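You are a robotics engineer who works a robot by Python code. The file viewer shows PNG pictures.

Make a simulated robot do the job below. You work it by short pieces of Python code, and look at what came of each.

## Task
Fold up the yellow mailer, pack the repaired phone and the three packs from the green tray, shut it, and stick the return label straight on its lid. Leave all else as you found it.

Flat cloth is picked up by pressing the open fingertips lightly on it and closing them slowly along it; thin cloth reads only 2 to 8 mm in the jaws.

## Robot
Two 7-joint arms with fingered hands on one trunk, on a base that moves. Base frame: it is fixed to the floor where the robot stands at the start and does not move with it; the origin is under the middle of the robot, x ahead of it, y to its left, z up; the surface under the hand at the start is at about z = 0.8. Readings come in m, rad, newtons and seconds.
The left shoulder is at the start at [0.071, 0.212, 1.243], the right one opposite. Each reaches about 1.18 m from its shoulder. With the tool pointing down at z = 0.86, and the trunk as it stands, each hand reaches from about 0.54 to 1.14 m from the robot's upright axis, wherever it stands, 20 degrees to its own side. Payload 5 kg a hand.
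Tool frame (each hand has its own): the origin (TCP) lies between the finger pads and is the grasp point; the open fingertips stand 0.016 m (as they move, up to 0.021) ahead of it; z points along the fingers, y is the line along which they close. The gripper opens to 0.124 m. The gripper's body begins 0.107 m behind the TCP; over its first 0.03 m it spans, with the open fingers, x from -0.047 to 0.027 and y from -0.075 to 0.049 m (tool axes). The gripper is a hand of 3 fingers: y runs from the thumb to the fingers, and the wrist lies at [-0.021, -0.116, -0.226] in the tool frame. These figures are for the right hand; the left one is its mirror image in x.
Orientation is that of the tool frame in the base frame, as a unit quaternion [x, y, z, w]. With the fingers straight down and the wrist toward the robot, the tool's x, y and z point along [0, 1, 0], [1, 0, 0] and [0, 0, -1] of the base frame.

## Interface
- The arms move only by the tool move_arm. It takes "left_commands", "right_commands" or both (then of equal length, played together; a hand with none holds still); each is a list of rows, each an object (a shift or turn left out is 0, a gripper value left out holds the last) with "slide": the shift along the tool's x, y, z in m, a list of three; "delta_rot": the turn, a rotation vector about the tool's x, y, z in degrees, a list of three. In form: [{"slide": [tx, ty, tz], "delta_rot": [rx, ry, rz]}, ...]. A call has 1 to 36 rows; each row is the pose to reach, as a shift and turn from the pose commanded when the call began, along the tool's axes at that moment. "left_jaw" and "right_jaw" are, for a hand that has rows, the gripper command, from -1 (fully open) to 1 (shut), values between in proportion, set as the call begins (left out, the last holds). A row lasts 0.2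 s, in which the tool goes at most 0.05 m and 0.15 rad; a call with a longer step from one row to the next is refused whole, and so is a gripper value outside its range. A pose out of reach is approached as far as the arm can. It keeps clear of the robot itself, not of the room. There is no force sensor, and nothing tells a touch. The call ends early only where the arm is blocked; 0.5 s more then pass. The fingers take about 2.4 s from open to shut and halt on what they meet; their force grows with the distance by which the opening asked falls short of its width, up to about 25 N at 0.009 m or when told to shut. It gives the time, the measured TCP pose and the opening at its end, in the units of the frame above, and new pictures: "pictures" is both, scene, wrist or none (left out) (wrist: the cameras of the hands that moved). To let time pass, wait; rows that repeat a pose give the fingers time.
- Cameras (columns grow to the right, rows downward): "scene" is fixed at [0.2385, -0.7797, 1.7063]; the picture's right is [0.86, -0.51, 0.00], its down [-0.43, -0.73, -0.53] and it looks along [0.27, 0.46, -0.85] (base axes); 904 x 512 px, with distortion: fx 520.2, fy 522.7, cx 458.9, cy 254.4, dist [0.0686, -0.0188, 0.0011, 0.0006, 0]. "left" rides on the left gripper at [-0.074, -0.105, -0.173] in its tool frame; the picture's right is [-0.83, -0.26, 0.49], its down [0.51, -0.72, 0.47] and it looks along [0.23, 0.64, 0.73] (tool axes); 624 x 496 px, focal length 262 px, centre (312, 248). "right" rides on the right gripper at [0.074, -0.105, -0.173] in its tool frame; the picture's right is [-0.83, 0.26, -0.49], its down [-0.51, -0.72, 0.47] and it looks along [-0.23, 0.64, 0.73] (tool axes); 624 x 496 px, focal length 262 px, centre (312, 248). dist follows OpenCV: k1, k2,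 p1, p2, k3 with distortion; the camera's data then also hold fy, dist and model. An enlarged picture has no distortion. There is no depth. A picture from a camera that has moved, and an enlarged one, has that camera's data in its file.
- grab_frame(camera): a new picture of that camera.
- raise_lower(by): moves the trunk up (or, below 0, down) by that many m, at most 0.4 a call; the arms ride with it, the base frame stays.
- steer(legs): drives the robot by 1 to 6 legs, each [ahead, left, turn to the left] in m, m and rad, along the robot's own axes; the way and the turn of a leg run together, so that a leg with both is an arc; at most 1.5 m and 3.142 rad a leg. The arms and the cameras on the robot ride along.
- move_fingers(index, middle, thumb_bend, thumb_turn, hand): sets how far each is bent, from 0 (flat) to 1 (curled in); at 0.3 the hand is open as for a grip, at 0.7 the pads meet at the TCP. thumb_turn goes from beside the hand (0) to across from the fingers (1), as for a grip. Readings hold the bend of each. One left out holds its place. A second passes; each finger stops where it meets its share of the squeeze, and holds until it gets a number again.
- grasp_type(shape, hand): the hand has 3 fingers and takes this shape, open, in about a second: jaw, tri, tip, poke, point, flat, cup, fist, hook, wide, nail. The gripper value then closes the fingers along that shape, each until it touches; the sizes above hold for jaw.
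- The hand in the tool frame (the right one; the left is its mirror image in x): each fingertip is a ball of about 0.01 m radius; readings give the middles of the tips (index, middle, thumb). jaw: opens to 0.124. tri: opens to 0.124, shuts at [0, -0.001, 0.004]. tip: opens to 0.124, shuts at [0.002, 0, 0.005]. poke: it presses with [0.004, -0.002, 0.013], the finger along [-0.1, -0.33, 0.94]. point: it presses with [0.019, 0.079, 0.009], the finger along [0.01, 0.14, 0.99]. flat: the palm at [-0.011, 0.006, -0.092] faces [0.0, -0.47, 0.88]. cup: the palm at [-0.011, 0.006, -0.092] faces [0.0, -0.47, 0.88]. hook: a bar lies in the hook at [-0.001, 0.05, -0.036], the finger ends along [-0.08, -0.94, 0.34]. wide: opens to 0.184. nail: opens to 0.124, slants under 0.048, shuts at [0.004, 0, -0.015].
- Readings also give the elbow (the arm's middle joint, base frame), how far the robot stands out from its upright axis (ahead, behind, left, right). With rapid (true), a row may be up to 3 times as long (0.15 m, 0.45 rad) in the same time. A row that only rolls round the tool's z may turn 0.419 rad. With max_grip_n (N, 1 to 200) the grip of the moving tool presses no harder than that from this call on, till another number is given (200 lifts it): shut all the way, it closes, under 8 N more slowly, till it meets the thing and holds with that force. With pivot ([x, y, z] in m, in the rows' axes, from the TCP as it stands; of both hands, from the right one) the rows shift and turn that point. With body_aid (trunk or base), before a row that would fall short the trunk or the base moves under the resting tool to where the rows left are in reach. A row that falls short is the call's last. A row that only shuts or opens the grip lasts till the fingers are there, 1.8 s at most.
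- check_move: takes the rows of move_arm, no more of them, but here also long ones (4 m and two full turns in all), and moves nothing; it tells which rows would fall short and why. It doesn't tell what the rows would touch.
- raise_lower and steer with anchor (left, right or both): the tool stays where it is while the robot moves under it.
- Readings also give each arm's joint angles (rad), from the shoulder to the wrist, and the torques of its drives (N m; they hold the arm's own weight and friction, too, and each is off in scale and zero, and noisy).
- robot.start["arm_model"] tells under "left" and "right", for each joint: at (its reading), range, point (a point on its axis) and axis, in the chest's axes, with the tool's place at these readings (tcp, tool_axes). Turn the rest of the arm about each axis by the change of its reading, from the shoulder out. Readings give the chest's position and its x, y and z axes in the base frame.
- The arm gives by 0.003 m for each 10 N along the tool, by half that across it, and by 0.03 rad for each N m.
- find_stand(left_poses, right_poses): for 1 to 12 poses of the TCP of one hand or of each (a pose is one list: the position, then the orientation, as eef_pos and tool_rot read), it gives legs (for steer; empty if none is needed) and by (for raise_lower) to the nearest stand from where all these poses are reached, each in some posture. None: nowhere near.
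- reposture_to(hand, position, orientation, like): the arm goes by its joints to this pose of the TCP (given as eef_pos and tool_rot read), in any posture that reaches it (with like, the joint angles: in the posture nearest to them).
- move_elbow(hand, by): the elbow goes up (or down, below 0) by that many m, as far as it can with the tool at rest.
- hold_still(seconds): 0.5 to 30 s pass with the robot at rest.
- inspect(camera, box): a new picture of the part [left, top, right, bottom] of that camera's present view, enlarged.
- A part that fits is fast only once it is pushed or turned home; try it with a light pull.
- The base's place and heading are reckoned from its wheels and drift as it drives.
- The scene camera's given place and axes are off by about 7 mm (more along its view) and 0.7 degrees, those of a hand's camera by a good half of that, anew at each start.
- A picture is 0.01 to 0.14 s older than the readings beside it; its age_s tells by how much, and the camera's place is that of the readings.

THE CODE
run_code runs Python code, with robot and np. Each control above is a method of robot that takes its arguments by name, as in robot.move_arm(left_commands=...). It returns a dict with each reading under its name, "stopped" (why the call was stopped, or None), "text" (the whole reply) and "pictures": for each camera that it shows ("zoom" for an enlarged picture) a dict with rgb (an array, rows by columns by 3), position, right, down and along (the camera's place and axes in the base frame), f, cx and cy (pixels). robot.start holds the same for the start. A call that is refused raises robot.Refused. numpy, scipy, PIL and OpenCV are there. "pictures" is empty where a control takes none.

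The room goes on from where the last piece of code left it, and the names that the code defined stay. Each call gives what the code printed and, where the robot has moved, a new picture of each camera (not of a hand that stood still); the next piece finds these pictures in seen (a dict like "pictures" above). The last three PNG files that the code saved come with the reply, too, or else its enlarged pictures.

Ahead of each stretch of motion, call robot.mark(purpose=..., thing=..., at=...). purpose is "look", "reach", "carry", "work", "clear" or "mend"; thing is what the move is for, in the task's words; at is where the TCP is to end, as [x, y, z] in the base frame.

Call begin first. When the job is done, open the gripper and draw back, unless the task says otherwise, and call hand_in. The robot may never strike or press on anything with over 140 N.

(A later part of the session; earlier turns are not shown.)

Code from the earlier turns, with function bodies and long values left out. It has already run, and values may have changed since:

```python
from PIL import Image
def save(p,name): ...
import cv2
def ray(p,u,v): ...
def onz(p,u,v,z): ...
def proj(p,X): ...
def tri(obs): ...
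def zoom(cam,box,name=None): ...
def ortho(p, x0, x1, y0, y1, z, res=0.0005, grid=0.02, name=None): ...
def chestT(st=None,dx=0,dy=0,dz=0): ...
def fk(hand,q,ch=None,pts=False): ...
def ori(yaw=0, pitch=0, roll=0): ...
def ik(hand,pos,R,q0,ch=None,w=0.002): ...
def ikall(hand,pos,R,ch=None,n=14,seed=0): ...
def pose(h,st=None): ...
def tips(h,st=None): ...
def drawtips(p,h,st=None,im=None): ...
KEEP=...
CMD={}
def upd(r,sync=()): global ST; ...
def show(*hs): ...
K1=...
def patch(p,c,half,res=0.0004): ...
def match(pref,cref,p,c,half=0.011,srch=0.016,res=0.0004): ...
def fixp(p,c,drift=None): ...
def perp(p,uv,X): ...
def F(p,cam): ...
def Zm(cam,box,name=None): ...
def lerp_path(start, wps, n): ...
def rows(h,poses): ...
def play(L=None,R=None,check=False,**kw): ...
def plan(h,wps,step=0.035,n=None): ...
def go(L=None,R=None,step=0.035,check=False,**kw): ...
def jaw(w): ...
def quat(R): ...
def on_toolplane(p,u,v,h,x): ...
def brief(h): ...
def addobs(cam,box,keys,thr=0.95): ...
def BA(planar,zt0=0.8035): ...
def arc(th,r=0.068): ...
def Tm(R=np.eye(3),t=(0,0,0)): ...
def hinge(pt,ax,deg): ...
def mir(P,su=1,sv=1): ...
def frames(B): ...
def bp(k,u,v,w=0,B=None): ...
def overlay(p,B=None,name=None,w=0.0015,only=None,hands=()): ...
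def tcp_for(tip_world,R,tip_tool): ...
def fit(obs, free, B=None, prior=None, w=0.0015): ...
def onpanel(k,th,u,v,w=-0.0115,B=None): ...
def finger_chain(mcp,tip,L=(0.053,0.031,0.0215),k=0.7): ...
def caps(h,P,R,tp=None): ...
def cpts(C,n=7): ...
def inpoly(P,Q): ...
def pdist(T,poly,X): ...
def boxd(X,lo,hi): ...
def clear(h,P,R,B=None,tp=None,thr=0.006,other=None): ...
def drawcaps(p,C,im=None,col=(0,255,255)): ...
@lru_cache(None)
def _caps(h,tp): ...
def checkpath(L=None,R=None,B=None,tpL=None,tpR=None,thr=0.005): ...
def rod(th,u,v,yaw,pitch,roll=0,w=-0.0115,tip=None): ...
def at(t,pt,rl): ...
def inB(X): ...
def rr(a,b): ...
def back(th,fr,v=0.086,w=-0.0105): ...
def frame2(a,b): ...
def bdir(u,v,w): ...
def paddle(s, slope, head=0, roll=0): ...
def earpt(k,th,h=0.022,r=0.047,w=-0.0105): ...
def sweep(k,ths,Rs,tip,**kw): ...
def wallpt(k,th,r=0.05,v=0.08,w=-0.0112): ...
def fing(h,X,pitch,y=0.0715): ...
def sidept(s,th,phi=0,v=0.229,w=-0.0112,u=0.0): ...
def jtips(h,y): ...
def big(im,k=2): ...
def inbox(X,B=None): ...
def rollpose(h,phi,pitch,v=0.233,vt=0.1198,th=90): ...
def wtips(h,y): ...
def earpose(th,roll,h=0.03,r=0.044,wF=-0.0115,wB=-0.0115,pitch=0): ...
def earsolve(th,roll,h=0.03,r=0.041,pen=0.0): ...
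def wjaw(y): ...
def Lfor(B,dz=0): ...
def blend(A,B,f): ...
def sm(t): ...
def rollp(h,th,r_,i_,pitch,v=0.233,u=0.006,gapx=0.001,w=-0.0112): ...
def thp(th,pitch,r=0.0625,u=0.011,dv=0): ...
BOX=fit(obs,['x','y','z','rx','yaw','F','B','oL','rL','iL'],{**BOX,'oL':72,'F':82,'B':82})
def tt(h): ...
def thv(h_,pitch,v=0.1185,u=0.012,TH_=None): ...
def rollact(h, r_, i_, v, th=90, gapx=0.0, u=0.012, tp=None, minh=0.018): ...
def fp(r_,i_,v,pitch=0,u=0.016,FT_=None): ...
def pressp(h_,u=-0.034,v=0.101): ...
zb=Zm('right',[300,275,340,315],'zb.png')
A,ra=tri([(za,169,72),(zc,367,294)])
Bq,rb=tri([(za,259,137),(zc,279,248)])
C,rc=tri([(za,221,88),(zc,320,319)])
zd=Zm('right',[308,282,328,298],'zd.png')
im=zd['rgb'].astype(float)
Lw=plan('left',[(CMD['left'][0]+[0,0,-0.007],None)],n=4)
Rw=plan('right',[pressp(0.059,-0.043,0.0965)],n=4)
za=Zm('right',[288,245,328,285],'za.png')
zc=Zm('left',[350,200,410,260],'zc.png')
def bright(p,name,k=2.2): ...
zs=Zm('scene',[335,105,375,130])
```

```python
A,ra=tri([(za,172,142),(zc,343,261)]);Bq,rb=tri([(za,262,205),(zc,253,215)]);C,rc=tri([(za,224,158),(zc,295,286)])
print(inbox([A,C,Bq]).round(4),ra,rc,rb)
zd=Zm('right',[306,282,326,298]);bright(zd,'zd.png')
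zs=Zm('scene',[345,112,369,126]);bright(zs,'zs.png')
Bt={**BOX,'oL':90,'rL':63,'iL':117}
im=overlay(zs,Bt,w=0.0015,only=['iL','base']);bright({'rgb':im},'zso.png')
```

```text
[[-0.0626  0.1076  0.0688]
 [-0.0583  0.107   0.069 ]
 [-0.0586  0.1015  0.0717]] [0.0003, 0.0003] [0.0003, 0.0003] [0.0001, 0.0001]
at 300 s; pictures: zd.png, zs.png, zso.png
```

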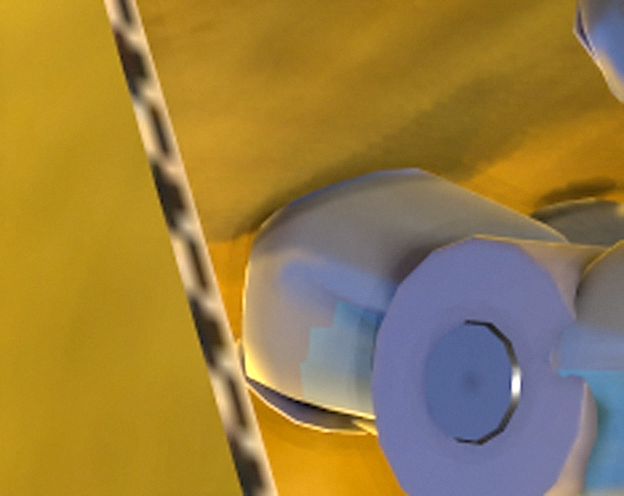

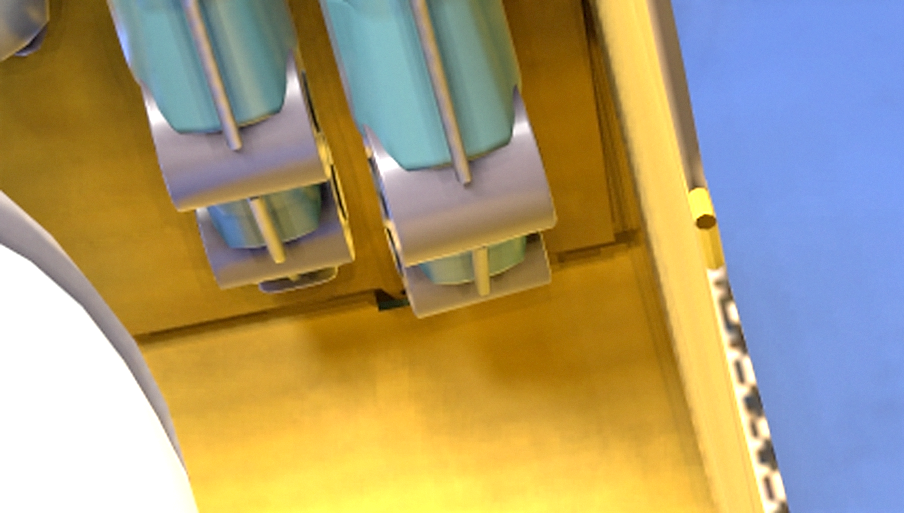

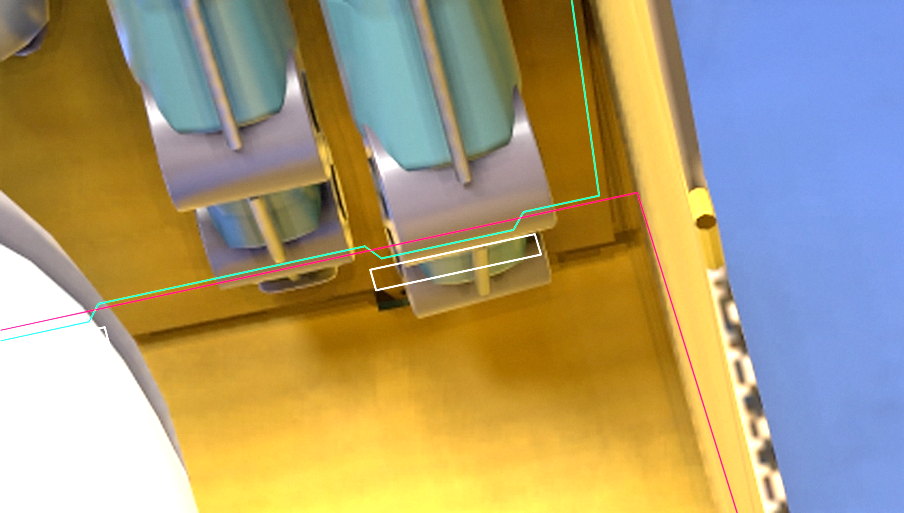

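```python
def rel(p,uv_ref,uv_pt,Xref):
    # offset of a point from a reference, seen across the ray in the v-h plane
    T=frames(BOX)['base'];out=[]
    o,d=ray(p,*uv_ref);o2,d2=ray(p,*uv_pt)
    ob=inbox(o)[0];db=T[:3,:3].T@d;db2=T[:3,:3].T@d2
    el=np.arctan2(-db[2],db[1]);el2=np.arctan2(-db2[2],db2[1]);dist=np.hypot(Xref[1]-ob[1],Xref[2]-ob[2])
    return np.degrees(el),(el-el2)*dist*1000
Xs=np.array([0.02,0.099,0.0015])
for nm,p,ref,pts in [('right',zb,(215,255),[(215,241.5),(192,229)]),('scene',zs,(395,308),[(398,299.5),(365,292)])]:
    for q in pts: print(nm,q,np.round(rel(p,ref,q,Xs),2))
zz=zb['rgb'][205:285,160:280];bright({'rgb':cv2.resize(zz,None,fx=7,fy=7,interpolation=cv2.INTER_CUBIC)},'a.png',3)
zz=zs['rgb'][265:335,340:450];bright({'rgb':cv2.resize(zz,None,fx=8,fy=8,interpolation=cv2.INTER_CUBIC)},'b.png',3)
print(list(KEEP.keys()),list(K1.keys()))
```

```text
right (215, 241.5) [68.44  1.36]
right (192, 229) [68.44  2.59]
scene (398, 299.5) [43.02  1.1 ]
scene (365, 292) [43.02  3.15]
['sceneblank', 'scene_tray', 'right_tray', 'left_blank', 'left_tray', 'right_blank', 's_tray2', 's_label2', 's_card2'] ['s_blank', 's_tray', 'l_blank', 'l_tray', 'r_blank', 'r_tray']
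at 300 s; pictures: a.png, b.png
```

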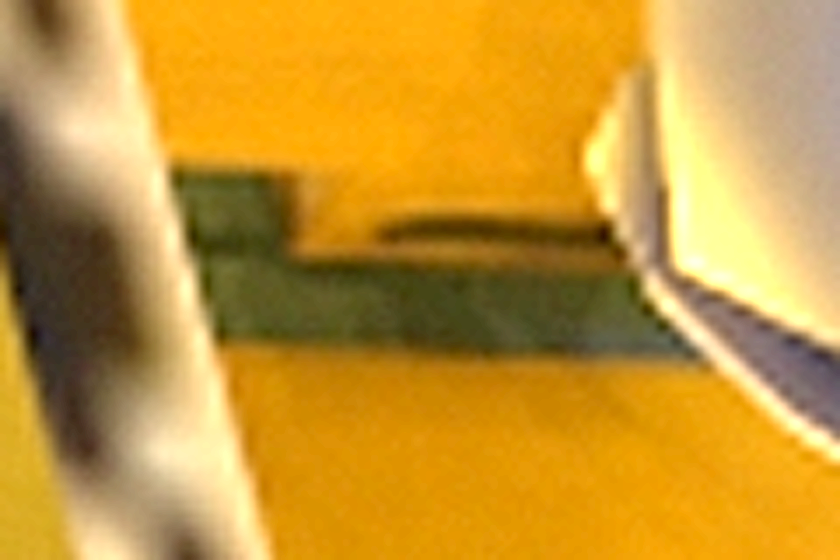

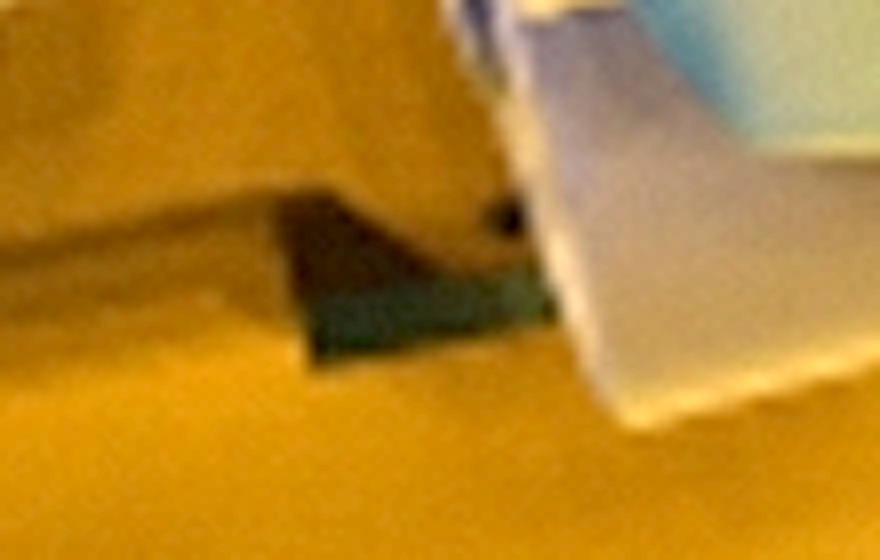

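```python
print(clear('left',*CMD['left'],{**BOX,'oL':90,'rL':63,'iL':117},tt('left'),0.008,caps('right',*pose('right'),tt('right'))))
Lw=plan('left',[(CMD['left'][0]+[0,0,0.005],None)],n=4)
robot.mark(purpose='work',thing='yellow mailer',at=Lw[-1][0].tolist())
play(L=Lw,left_jaw=1.0,max_grip_n=11); show(); print(inbox(tips('right')).round(4),inbox(tips('left')).round(4))
za=Zm('right',[288,245,328,285],'za.png')
zc=Zm('left',[350,200,410,260],'zc.png')
zs=Zm('scene',[345,112,369,126]);bright(zs,'zs.png')
```

```text
{'idx3~base': 4.7, 'mid3~base': 5.9, 'th3~base': 5.4, 'palm~lid': -1.9, 'idx3~eFL': 7.5, 'idx3~eBL': 2.5, 'mid3~eBL': 4.6, 'th2~eBL': 5.6, 'th3~eBL': -4.1, 'idx3~oL': 5.0, 'mid3~oL': 7.1, 'th2~oL': 3.1, 'th3~oL': -6.6, 'idx3~iL': -0.7, 'mid3~iL': 1.4, 'th3~iL': -0.8, 'palm~dL': -1.9, 'idx3~table': 7.7, 'th3~table': 7.5}
left pos [0.4832 0.1644 0.8297] err mm [-1.1  0.7  4. ] rot err [ 0.1 -0.1  0.2] gap 0.0135 bend [0.7, 0.69, 0.65, 1.0]
   tips [[0.4723, 0.1571, 0.8252], [0.4951, 0.1483, 0.8268], [0.4875, 0.18, 0.8275]] 
   tool tips [[-0.009, 0.0096, 0.0045], [0.0152, 0.013, 0.0029], [0.0007, -0.0162, 0.0022]] 
   q [1.082, 0.698, -0.623, 1.77, 1.504, -1.571, -1.079] tq [34.02, 6.36, 9.35, 9.17, 1.74, 0.9, -0.01] elbow [0.1681, 0.5052, 0.9499]
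right pos [0.3973 0.1409 0.88  ] err mm [ 1.6  3.5 18.5] rot err [ 3.2 -2.8  0. ] gap 0.072 bend [0.46, 0.47, 0.48, 0.99]
   tips [[0.4267, 0.1776, 0.8818], [0.4406, 0.1586, 0.8877], [0.3659, 0.1099, 0.8682]] 
   tool tips [[0.0085, 0.0458, 0.0062], [-0.0157, 0.0445, 0.0051], [-0.0008, -0.0456, 0.0026]] 
   q [1.73, 0.431, -1.717, 2.251, 0.311, -1.361, 1.154] tq [14.48, 4.19, -3.95, 1.01, 6.0, -1.33, -0.49] elbow [0.352, -0.3785, 1.1024]
[[-0.0421  0.1001  0.0798]
 [-0.0242  0.0848  0.0857]
 [-0.0862  0.0206  0.0662]] [[0.007  0.0904 0.0232]
 [0.0312 0.087  0.0248]
 [0.0167 0.1162 0.0255]]
at 301 s; pictures: scene, left, za.png, zc.png, zs.png
```

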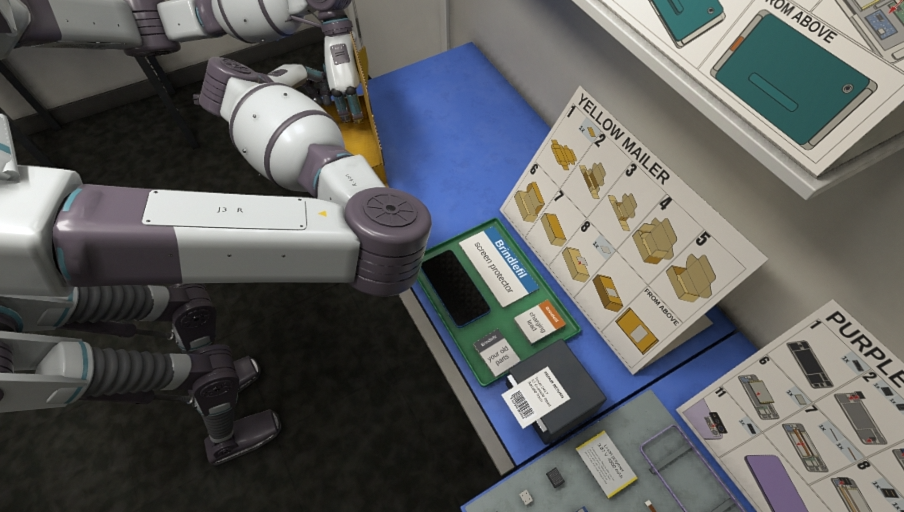

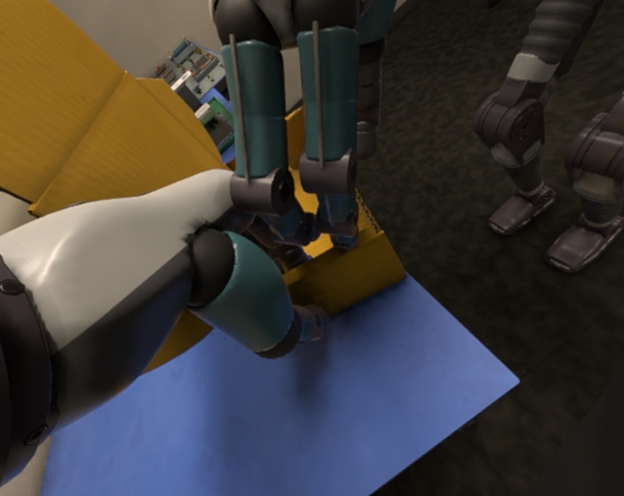

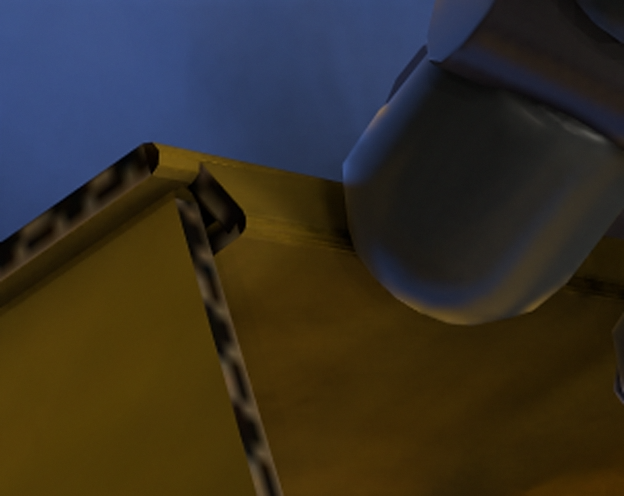

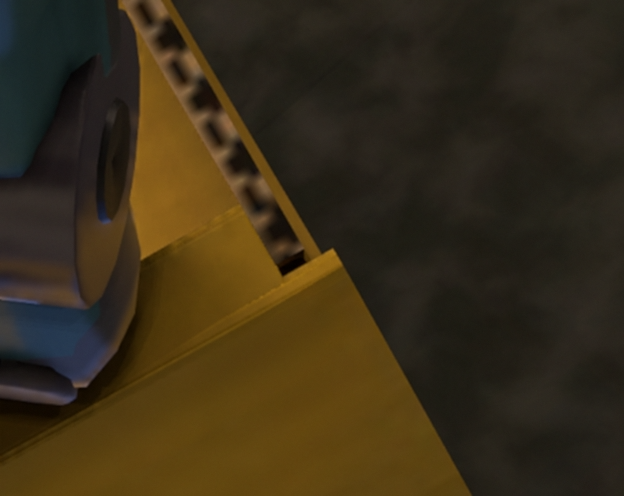

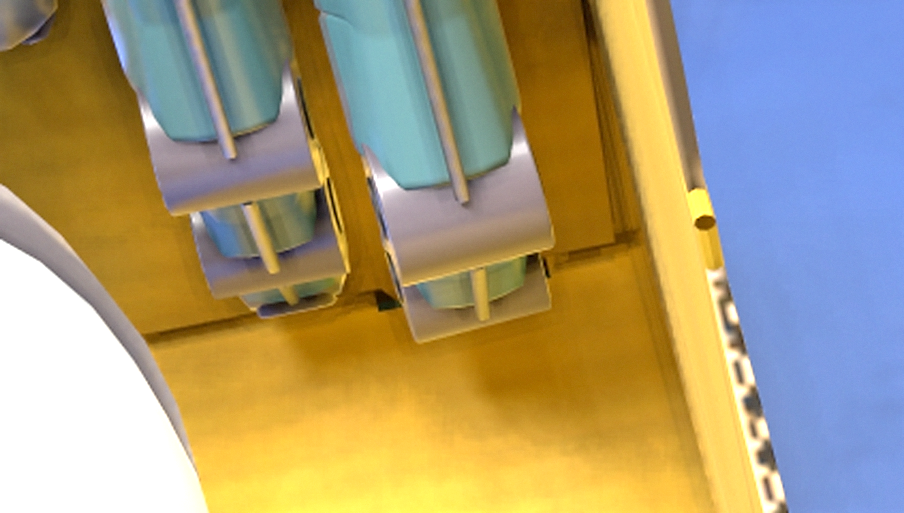

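```python
Rw=plan('right',[pressp(0.090,-0.044,0.098)],n=4)
robot.mark(purpose='clear',thing='yellow mailer',at=Rw[-1][0].tolist())
play(R=Rw)
za0=Zm('right',[288,245,328,285],'za0.png')
robot.mark(purpose='work',thing='yellow mailer',at=pose('left')[0].tolist())
upd(robot.move_fingers(index=0.65,middle=0.65,hand='left'))
show(); print(inbox(tips('right')).round(4),inbox(tips('left')).round(4))
za=Zm('right',[285,245,345,305],'za.png')
zs=Zm('scene',[345,112,369,126]);bright(zs,'zs.png')
```

```text
left pos [0.484  0.1639 0.8253] err mm [-0.3  0.2 -0.4] rot err [0.1 0.1 0.2] gap 0.0177 bend [0.65, 0.66, 0.66, 1.0]
   tips [[0.4723, 0.1492, 0.8196], [0.4949, 0.1426, 0.8206], [0.4872, 0.179, 0.8228]] 
   tool tips [[-0.0081, 0.017, 0.0057], [0.0154, 0.0183, 0.0046], [-0.0003, -0.0154, 0.0025]] 
   q [1.082, 0.698, -0.625, 1.77, 1.504, -1.569, -1.08] tq [34.0, 5.64, 14.09, 10.05, 1.51, 0.8, -0.11] elbow [0.1702, 0.5024, 0.9485]
right pos [0.3955 0.1383 0.8915] err mm [ 0.4 -0.8 -1. ] rot err [0.1 0.  0.2] gap 0.0697 bend [0.47, 0.47, 0.48, 0.99]
   tips [[0.4241, 0.1747, 0.8912], [0.4391, 0.1565, 0.8961], [0.3621, 0.1061, 0.8824]] 
   tool tips [[0.0084, 0.0453, 0.0048], [-0.0157, 0.0445, 0.0051], [-0.0001, -0.0472, 0.0028]] 
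   q [1.772, 0.412, -1.689, 2.25, 0.435, -1.403, 1.121] tq [35.51, -0.49, 17.27, 6.07, -1.5, 0.24, 0.33] elbow [0.3596, -0.3712, 1.1201]
[[-0.0439  0.0968  0.0892]
 [-0.0253  0.0824  0.0941]
 [-0.089   0.016   0.0804]] [[0.0087 0.0827 0.0176]
 [0.0322 0.0813 0.0186]
 [0.0166 0.1151 0.0208]]
at 304 s; pictures: scene, right, left, za0.png, za.png, zs.png
```

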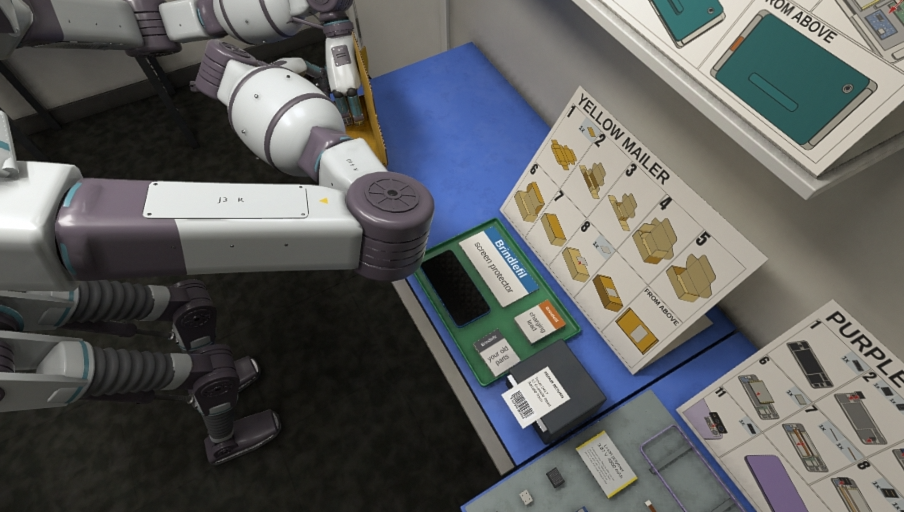

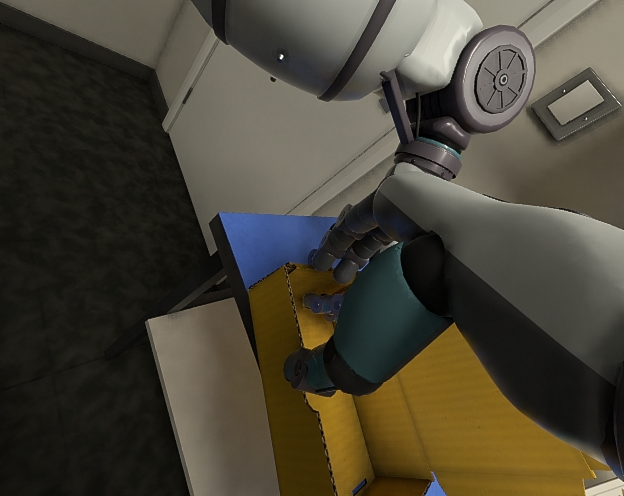

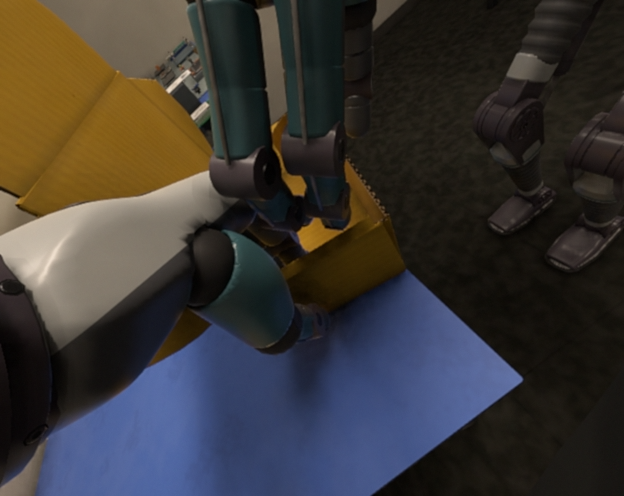

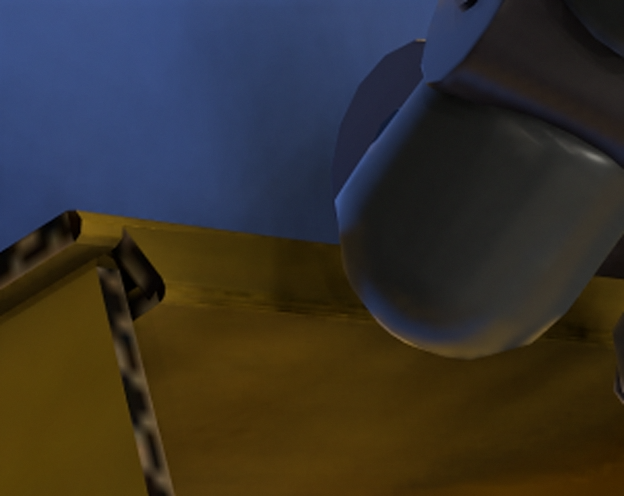

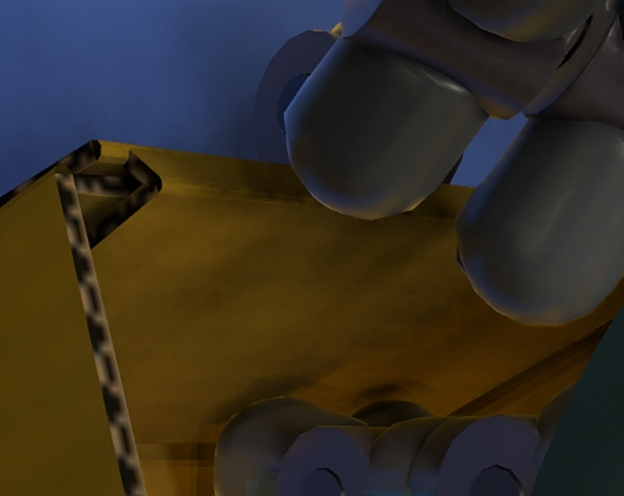

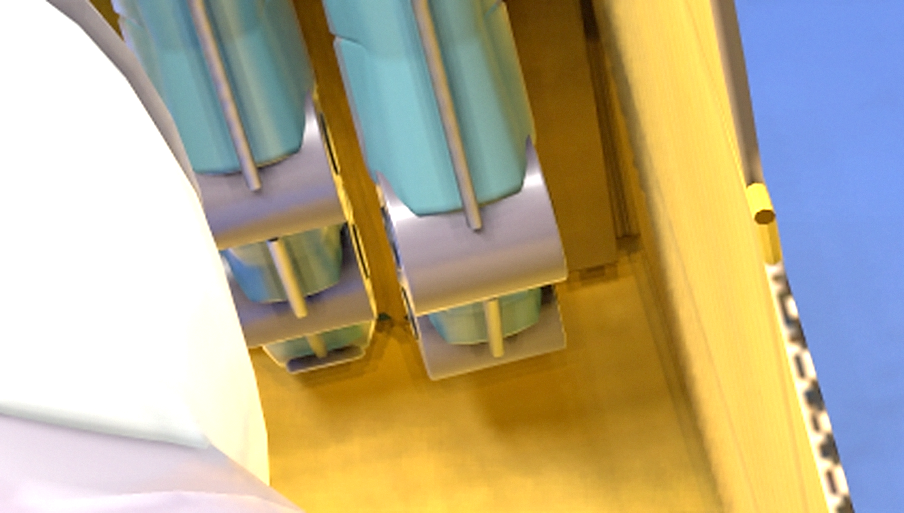

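```python
c1=Zm('scene',[600,175,750,315],'c1.png')
c2=Zm('scene',[530,115,660,245],'c2.png')
for k in ['r_blank','l_blank','s_blank']: print(k,K1[k]['rgb'].shape,K1[k]['f'])
for k in KEEP: print(k,KEEP[k]['rgb'].shape,KEEP[k]['f'])
zr=Zm('right',[330,440,450,496],'zr.png')
```

```text
r_blank (496, 624, 3) 812.1
l_blank (496, 624, 3) 488.5
s_blank (513, 904, 3) 1501.7
sceneblank (513, 904, 3) 1288.9
scene_tray (513, 904, 3) 1081.8
right_tray (496, 624, 3) 480.8
left_blank (496, 624, 3) 435.9
left_tray (496, 624, 3) 630.8
right_blank (496, 624, 3) 649.7
s_tray2 (513, 904, 3) 1417.9
s_label2 (513, 904, 3) 2262.6
s_card2 (513, 904, 3) 2073.9
at 304 s; pictures: c1.png, c2.png, zr.png
```

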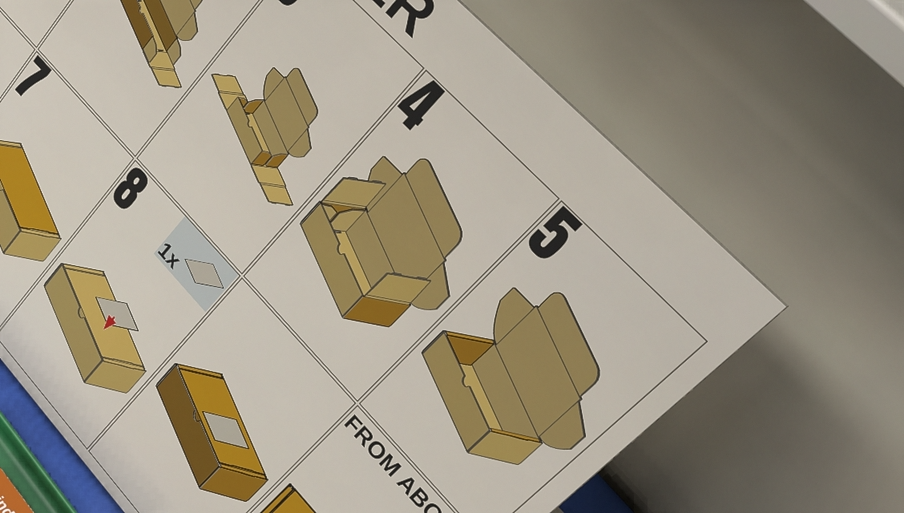

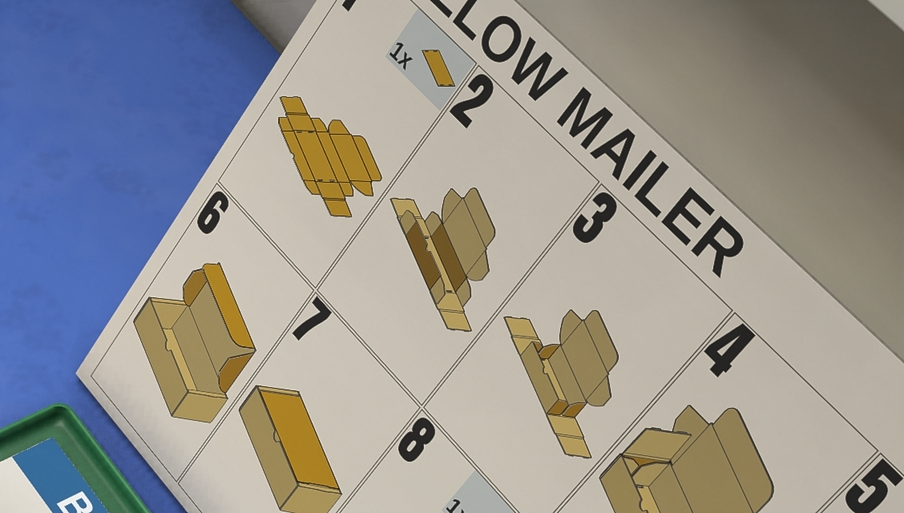

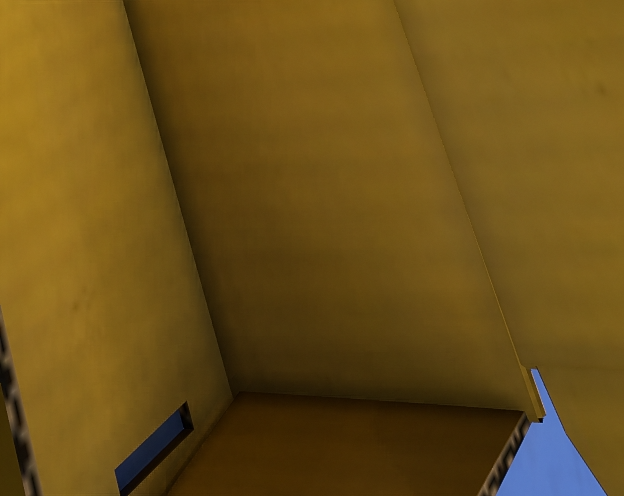

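```python
zr=Zm('right',[346,476,374,496]);bright(zr,'zr.png',2.0)
c1=Zm('scene',[664,255,720,305],'c1.png')
a=K1['r_blank']['rgb'];b=K1['s_blank']['rgb']
Image.fromarray(np.vstack([cv2.resize(a,(904,718)),b])).save('bl.png')
```

```text
at 304 s; pictures: zr.png, c1.png, bl.png
```

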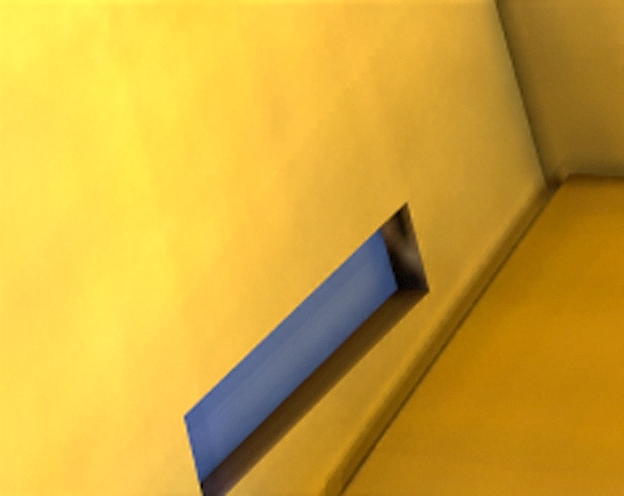

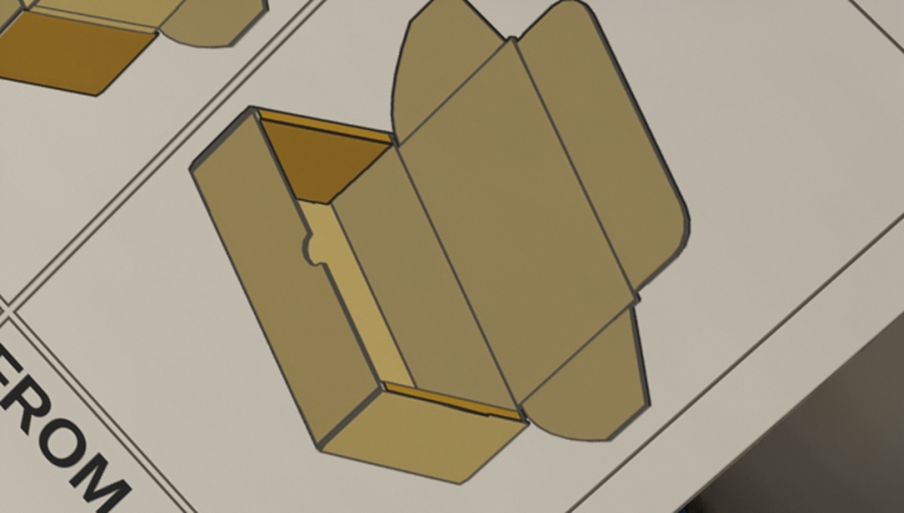

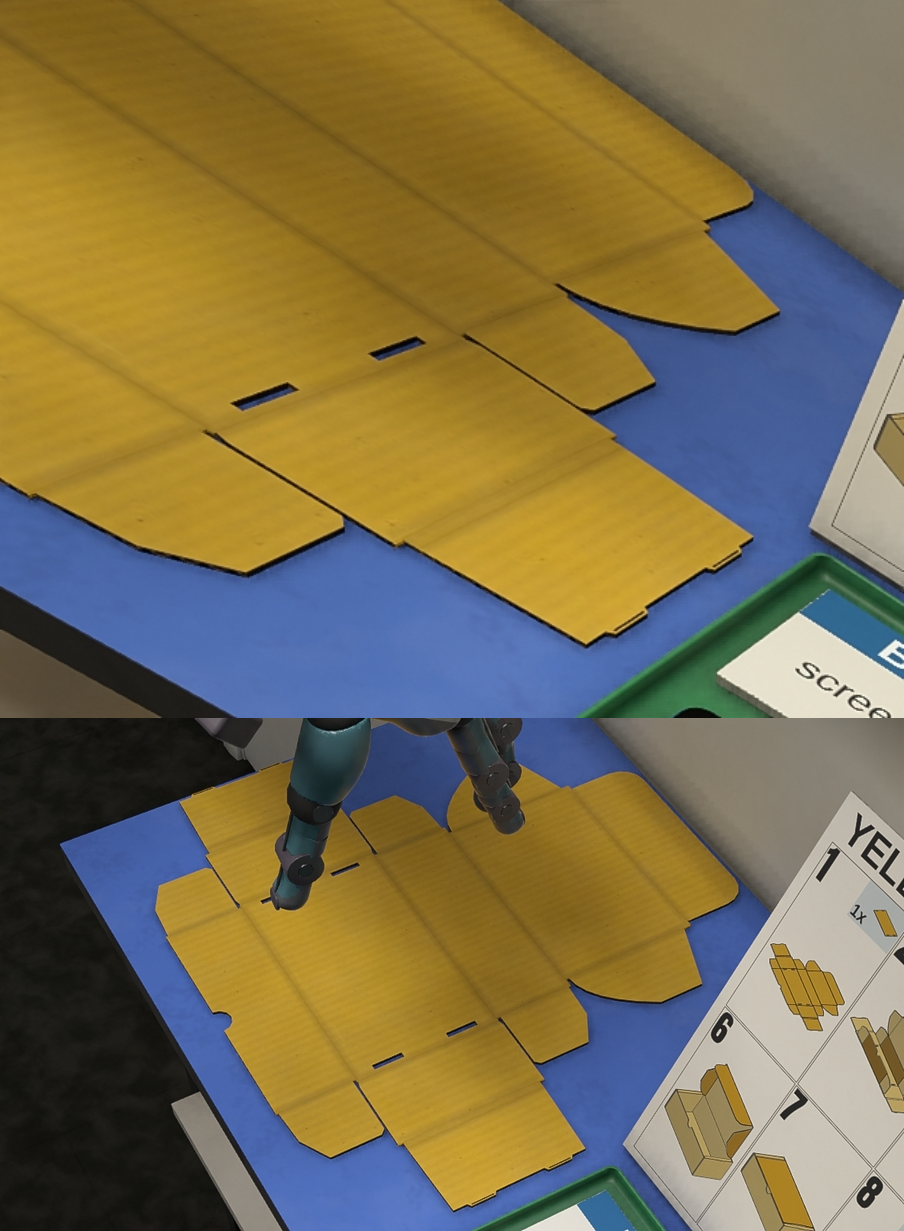

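```python
za=Zm('right',[275,250,315,290],'za.png')
zc=Zm('left',[345,190,405,250],'zc.png')
zs=Zm('scene',[345,95,385,135]);bright(zs,'zs.png',1.6)
```

```text
at 304 s; pictures: za.png, zc.png, zs.png
```

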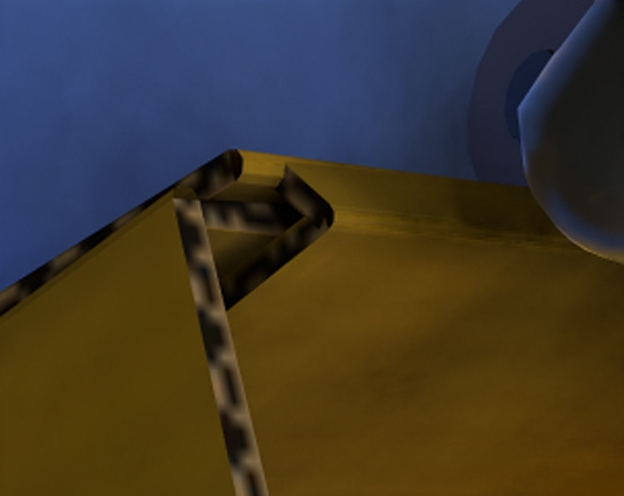

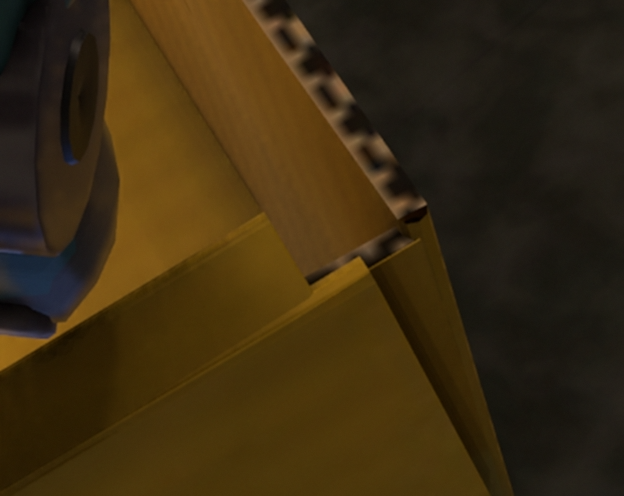

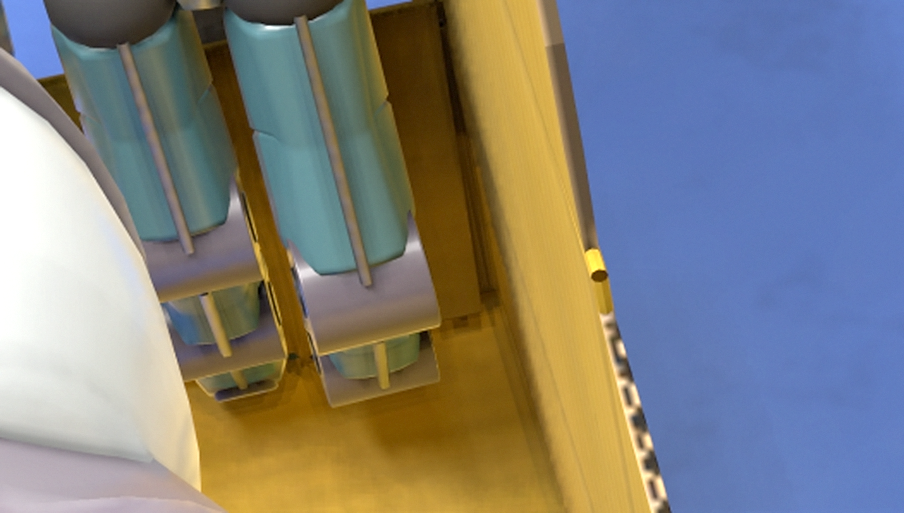

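```python
pts={'outer top':((233,162),(358,262)),'ridge out':((287,173),(312,290)),'ridge in':((326,216),(265,214)),'F top':((187,200),(413,214)),'ear top':((283,217),(312,279))}
for k,(a,c) in pts.items():
    X,r_=tri([(za,*a),(zc,*c)]);print(k,inbox(X).round(4),r_)
print(inbox(za['position']),inbox(zc['position']))
```

```text
outer top [[-0.0633  0.1023  0.0682]] [0.0006, 0.0006]
ridge out [[-0.059   0.102   0.0685]] [0.0012, 0.0012]
ridge in [[-0.0593  0.0967  0.0721]] [0.0008, 0.0008]
F top [[-0.0683  0.0997  0.0671]] [0.0012, 0.0012]
ear top [[-0.0592  0.0993  0.0668]] [0.0017, 0.0017]
[[-0.2227  0.0174  0.2255]] [[-0.0551  0.2073  0.1993]]
at 304 s; pictures: none, as the robot has not moved
```

```python
Rw=plan('right',[pressp(0.082,-0.043,0.0955),pressp(0.068,-0.043,0.0935)],n=5)
robot.mark(purpose='mend',thing='yellow mailer',at=Rw[-1][0].tolist())
play(R=Rw); show('right'); print(inbox(tips('right')).round(4),inbox(tips('left')).round(4))
za=Zm('right',[285,250,325,290],'za.png')
zc=Zm('left',[345,190,405,250],'zc.png')
zs=Zm('scene',[345,112,369,126]);bright(zs,'zs.png')
```

```text
right pos [0.3948 0.1368 0.8809] err mm [-0.3  2.3 10.4] rot err [ 1.7 -1.4  0.4] gap 0.0733 bend [0.45, 0.47, 0.47, 0.99]
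   tips [[0.4259, 0.1754, 0.8834], [0.4382, 0.155, 0.8872], [0.3618, 0.1048, 0.87]] 
   tool tips [[0.008, 0.0488, 0.0044], [-0.0157, 0.0445, 0.0051], [-0.0001, -0.0472, 0.0028]] 
   q [1.738, 0.431, -1.712, 2.253, 0.354, -1.368, 1.136] tq [25.21, 3.39, 5.53, 1.75, 2.12, -1.1, -0.15] elbow [0.3526, -0.3811, 1.1071]
[[-0.0423  0.0978  0.0814]
 [-0.0258  0.0807  0.0852]
 [-0.089   0.0146  0.068 ]] [[0.0086 0.0789 0.0183]
 [0.0312 0.0792 0.0187]
 [0.0153 0.1143 0.02  ]]
at 306 s; pictures: scene, right, za.png, zc.png, zs.png
```

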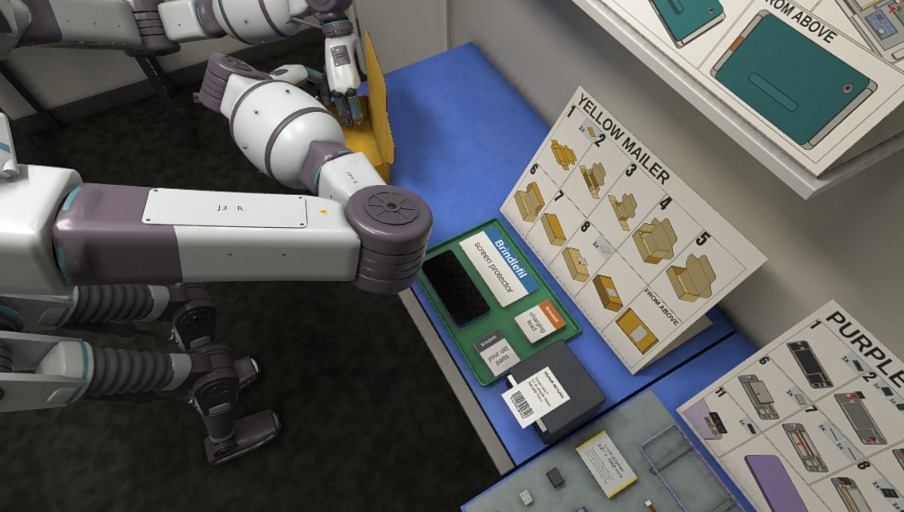

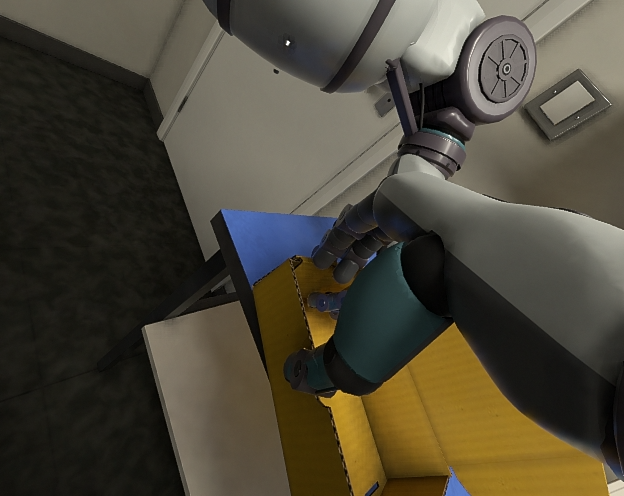

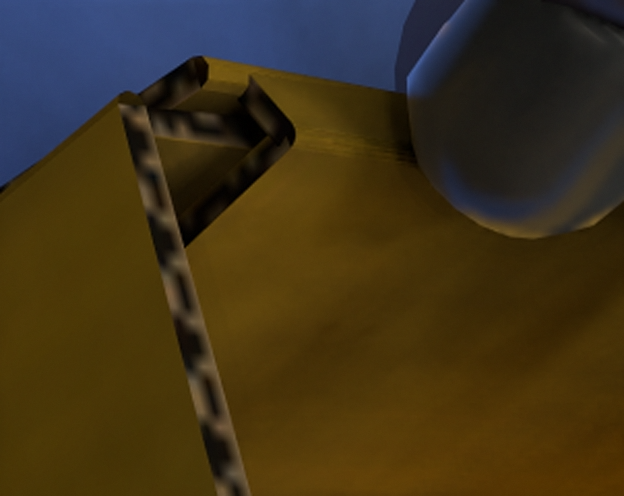

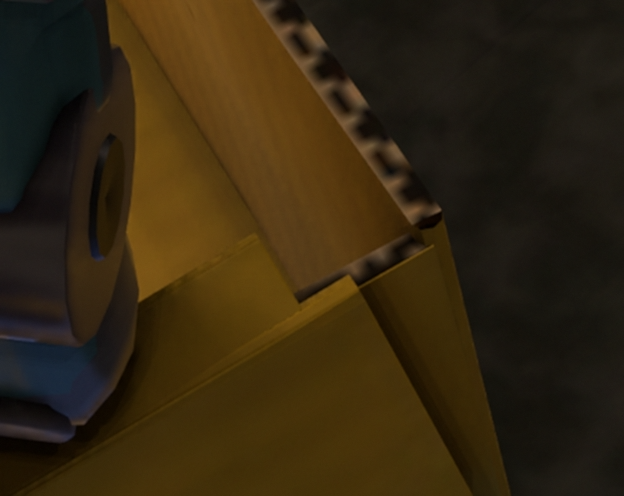

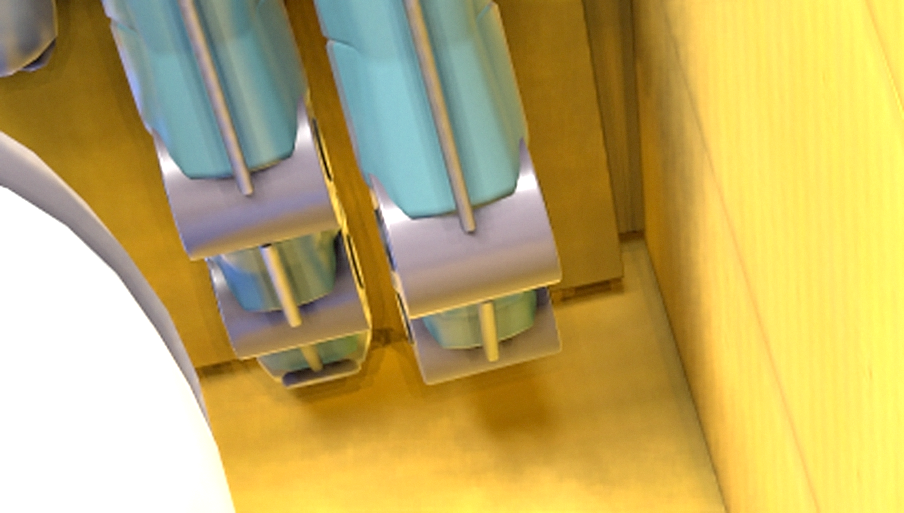

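```python
robot.mark(purpose='mend',thing='yellow mailer',at=pose('left')[0].tolist())
upd(robot.move_fingers(index=0.70,middle=0.70,hand='left'))
show(); print(inbox(tips('right')).round(4),inbox(tips('left')).round(4))
za=Zm('right',[285,250,325,290],'za.png')
zc=Zm('left',[345,190,405,250],'zc.png')
zs=Zm('scene',[345,112,369,126]);bright(zs,'zs.png')
```

```text
left pos [0.4841 0.162  0.8246] err mm [-0.2 -1.7 -1.1] rot err [ 0.1  0.1 -0. ] gap 0.0148 bend [0.68, 0.69, 0.67, 1.0]
   tips [[0.4726, 0.1521, 0.82], [0.497, 0.1474, 0.8182], [0.4867, 0.1776, 0.8216]] 
   tool tips [[-0.0089, 0.0123, 0.0046], [0.0159, 0.0113, 0.0063], [-0.001, -0.0158, 0.003]] 
   q [1.079, 0.696, -0.627, 1.768, 1.504, -1.567, -1.082] tq [36.94, 6.67, 14.74, 7.96, 1.45, 0.36, -0.3] elbow [0.1703, 0.5037, 0.9466]
right pos [0.3969 0.1363 0.8802] err mm [1.8 1.8 9.7] rot err [ 1.9 -1.7  0.2] gap 0.0718 bend [0.46, 0.47, 0.47, 0.99]
   tips [[0.4263, 0.1746, 0.8819], [0.4403, 0.1543, 0.8867], [0.3638, 0.1044, 0.8691]] 
   tool tips [[0.0093, 0.0472, 0.0049], [-0.0157, 0.0445, 0.0051], [-0.0001, -0.0472, 0.0028]] 
   q [1.738, 0.431, -1.712, 2.251, 0.351, -1.37, 1.14] tq [23.81, 1.98, 3.66, 3.46, 3.04, -1.16, -0.31] elbow [0.3492, -0.3815, 1.1066]
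[[-0.0418  0.0972  0.0799]
 [-0.0236  0.0805  0.0847]
 [-0.087   0.0147  0.0671]] [[0.0084 0.0856 0.018 ]
 [0.0332 0.0865 0.0162]
 [0.0164 0.1136 0.0196]]
at 307 s; pictures: scene, left, za.png, zc.png, zs.png
```

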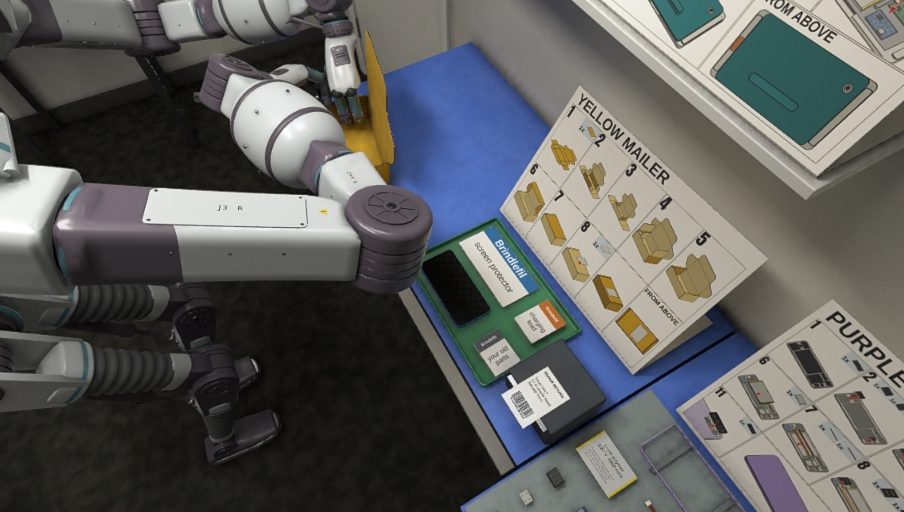

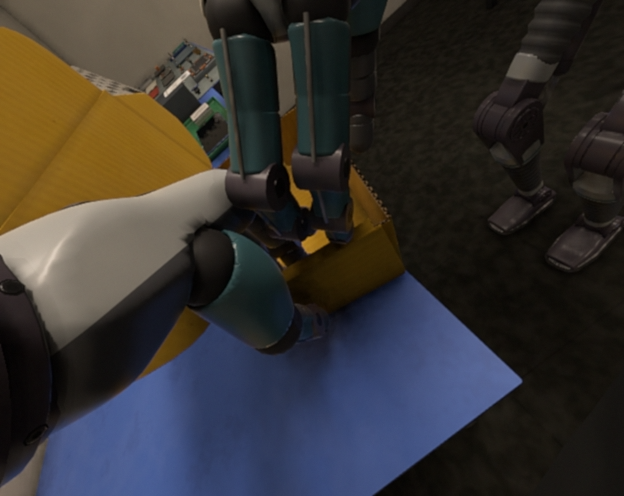

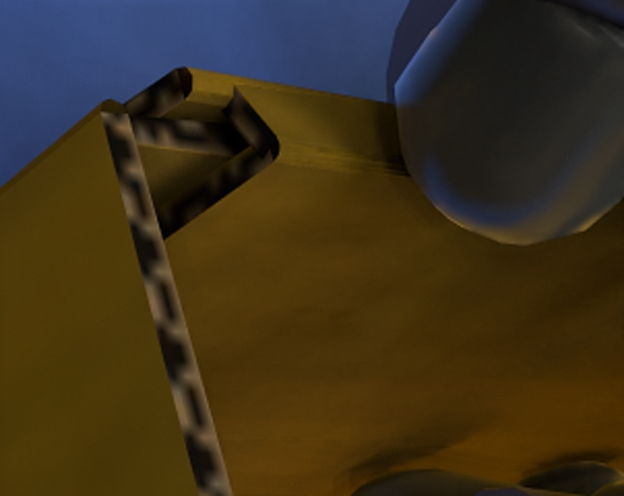

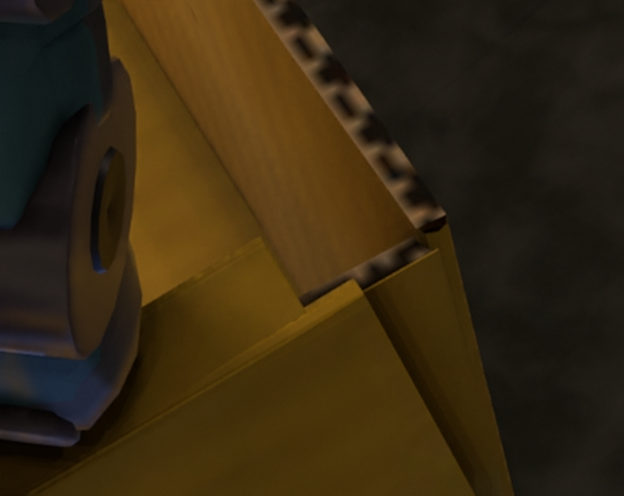

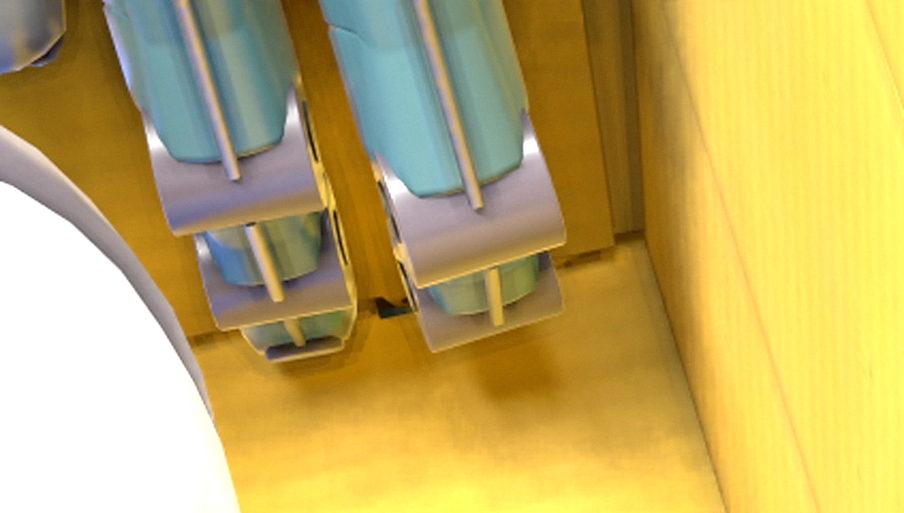

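```python
pts={'outer top':((182,82),(355,287)),'ridge out':((236,98),(305,312)),'ridge in':((270,152),(261,239)),'F top':((117,113),(432,225)),'ear top':((232,137),(305,300))}
for k,(a,c) in pts.items():
    X,r_=tri([(za,*a),(zc,*c)]);print(k,inbox(X).round(4),r_)
zz=zs['rgb'][270:340,340:450];bright({'rgb':cv2.resize(zz,None,fx=8,fy=8,interpolation=cv2.INTER_CUBIC)},'b.png',3)
zd=Zm('right',[300,275,340,315]);bright(zd,'zd.png')
```

```text
outer top [[-0.062   0.1034  0.0676]] [0.0, 0.0]
ridge out [[-0.0576  0.1027  0.0678]] [0.0005, 0.0005]
ridge in [[-0.058   0.0968  0.0703]] [0.0, 0.0]
F top [[-0.0689  0.1008  0.0665]] [0.0005, 0.0005]
ear top [[-0.0579  0.1003  0.0664]] [0.0008, 0.0008]
at 307 s; pictures: b.png, zd.png
```

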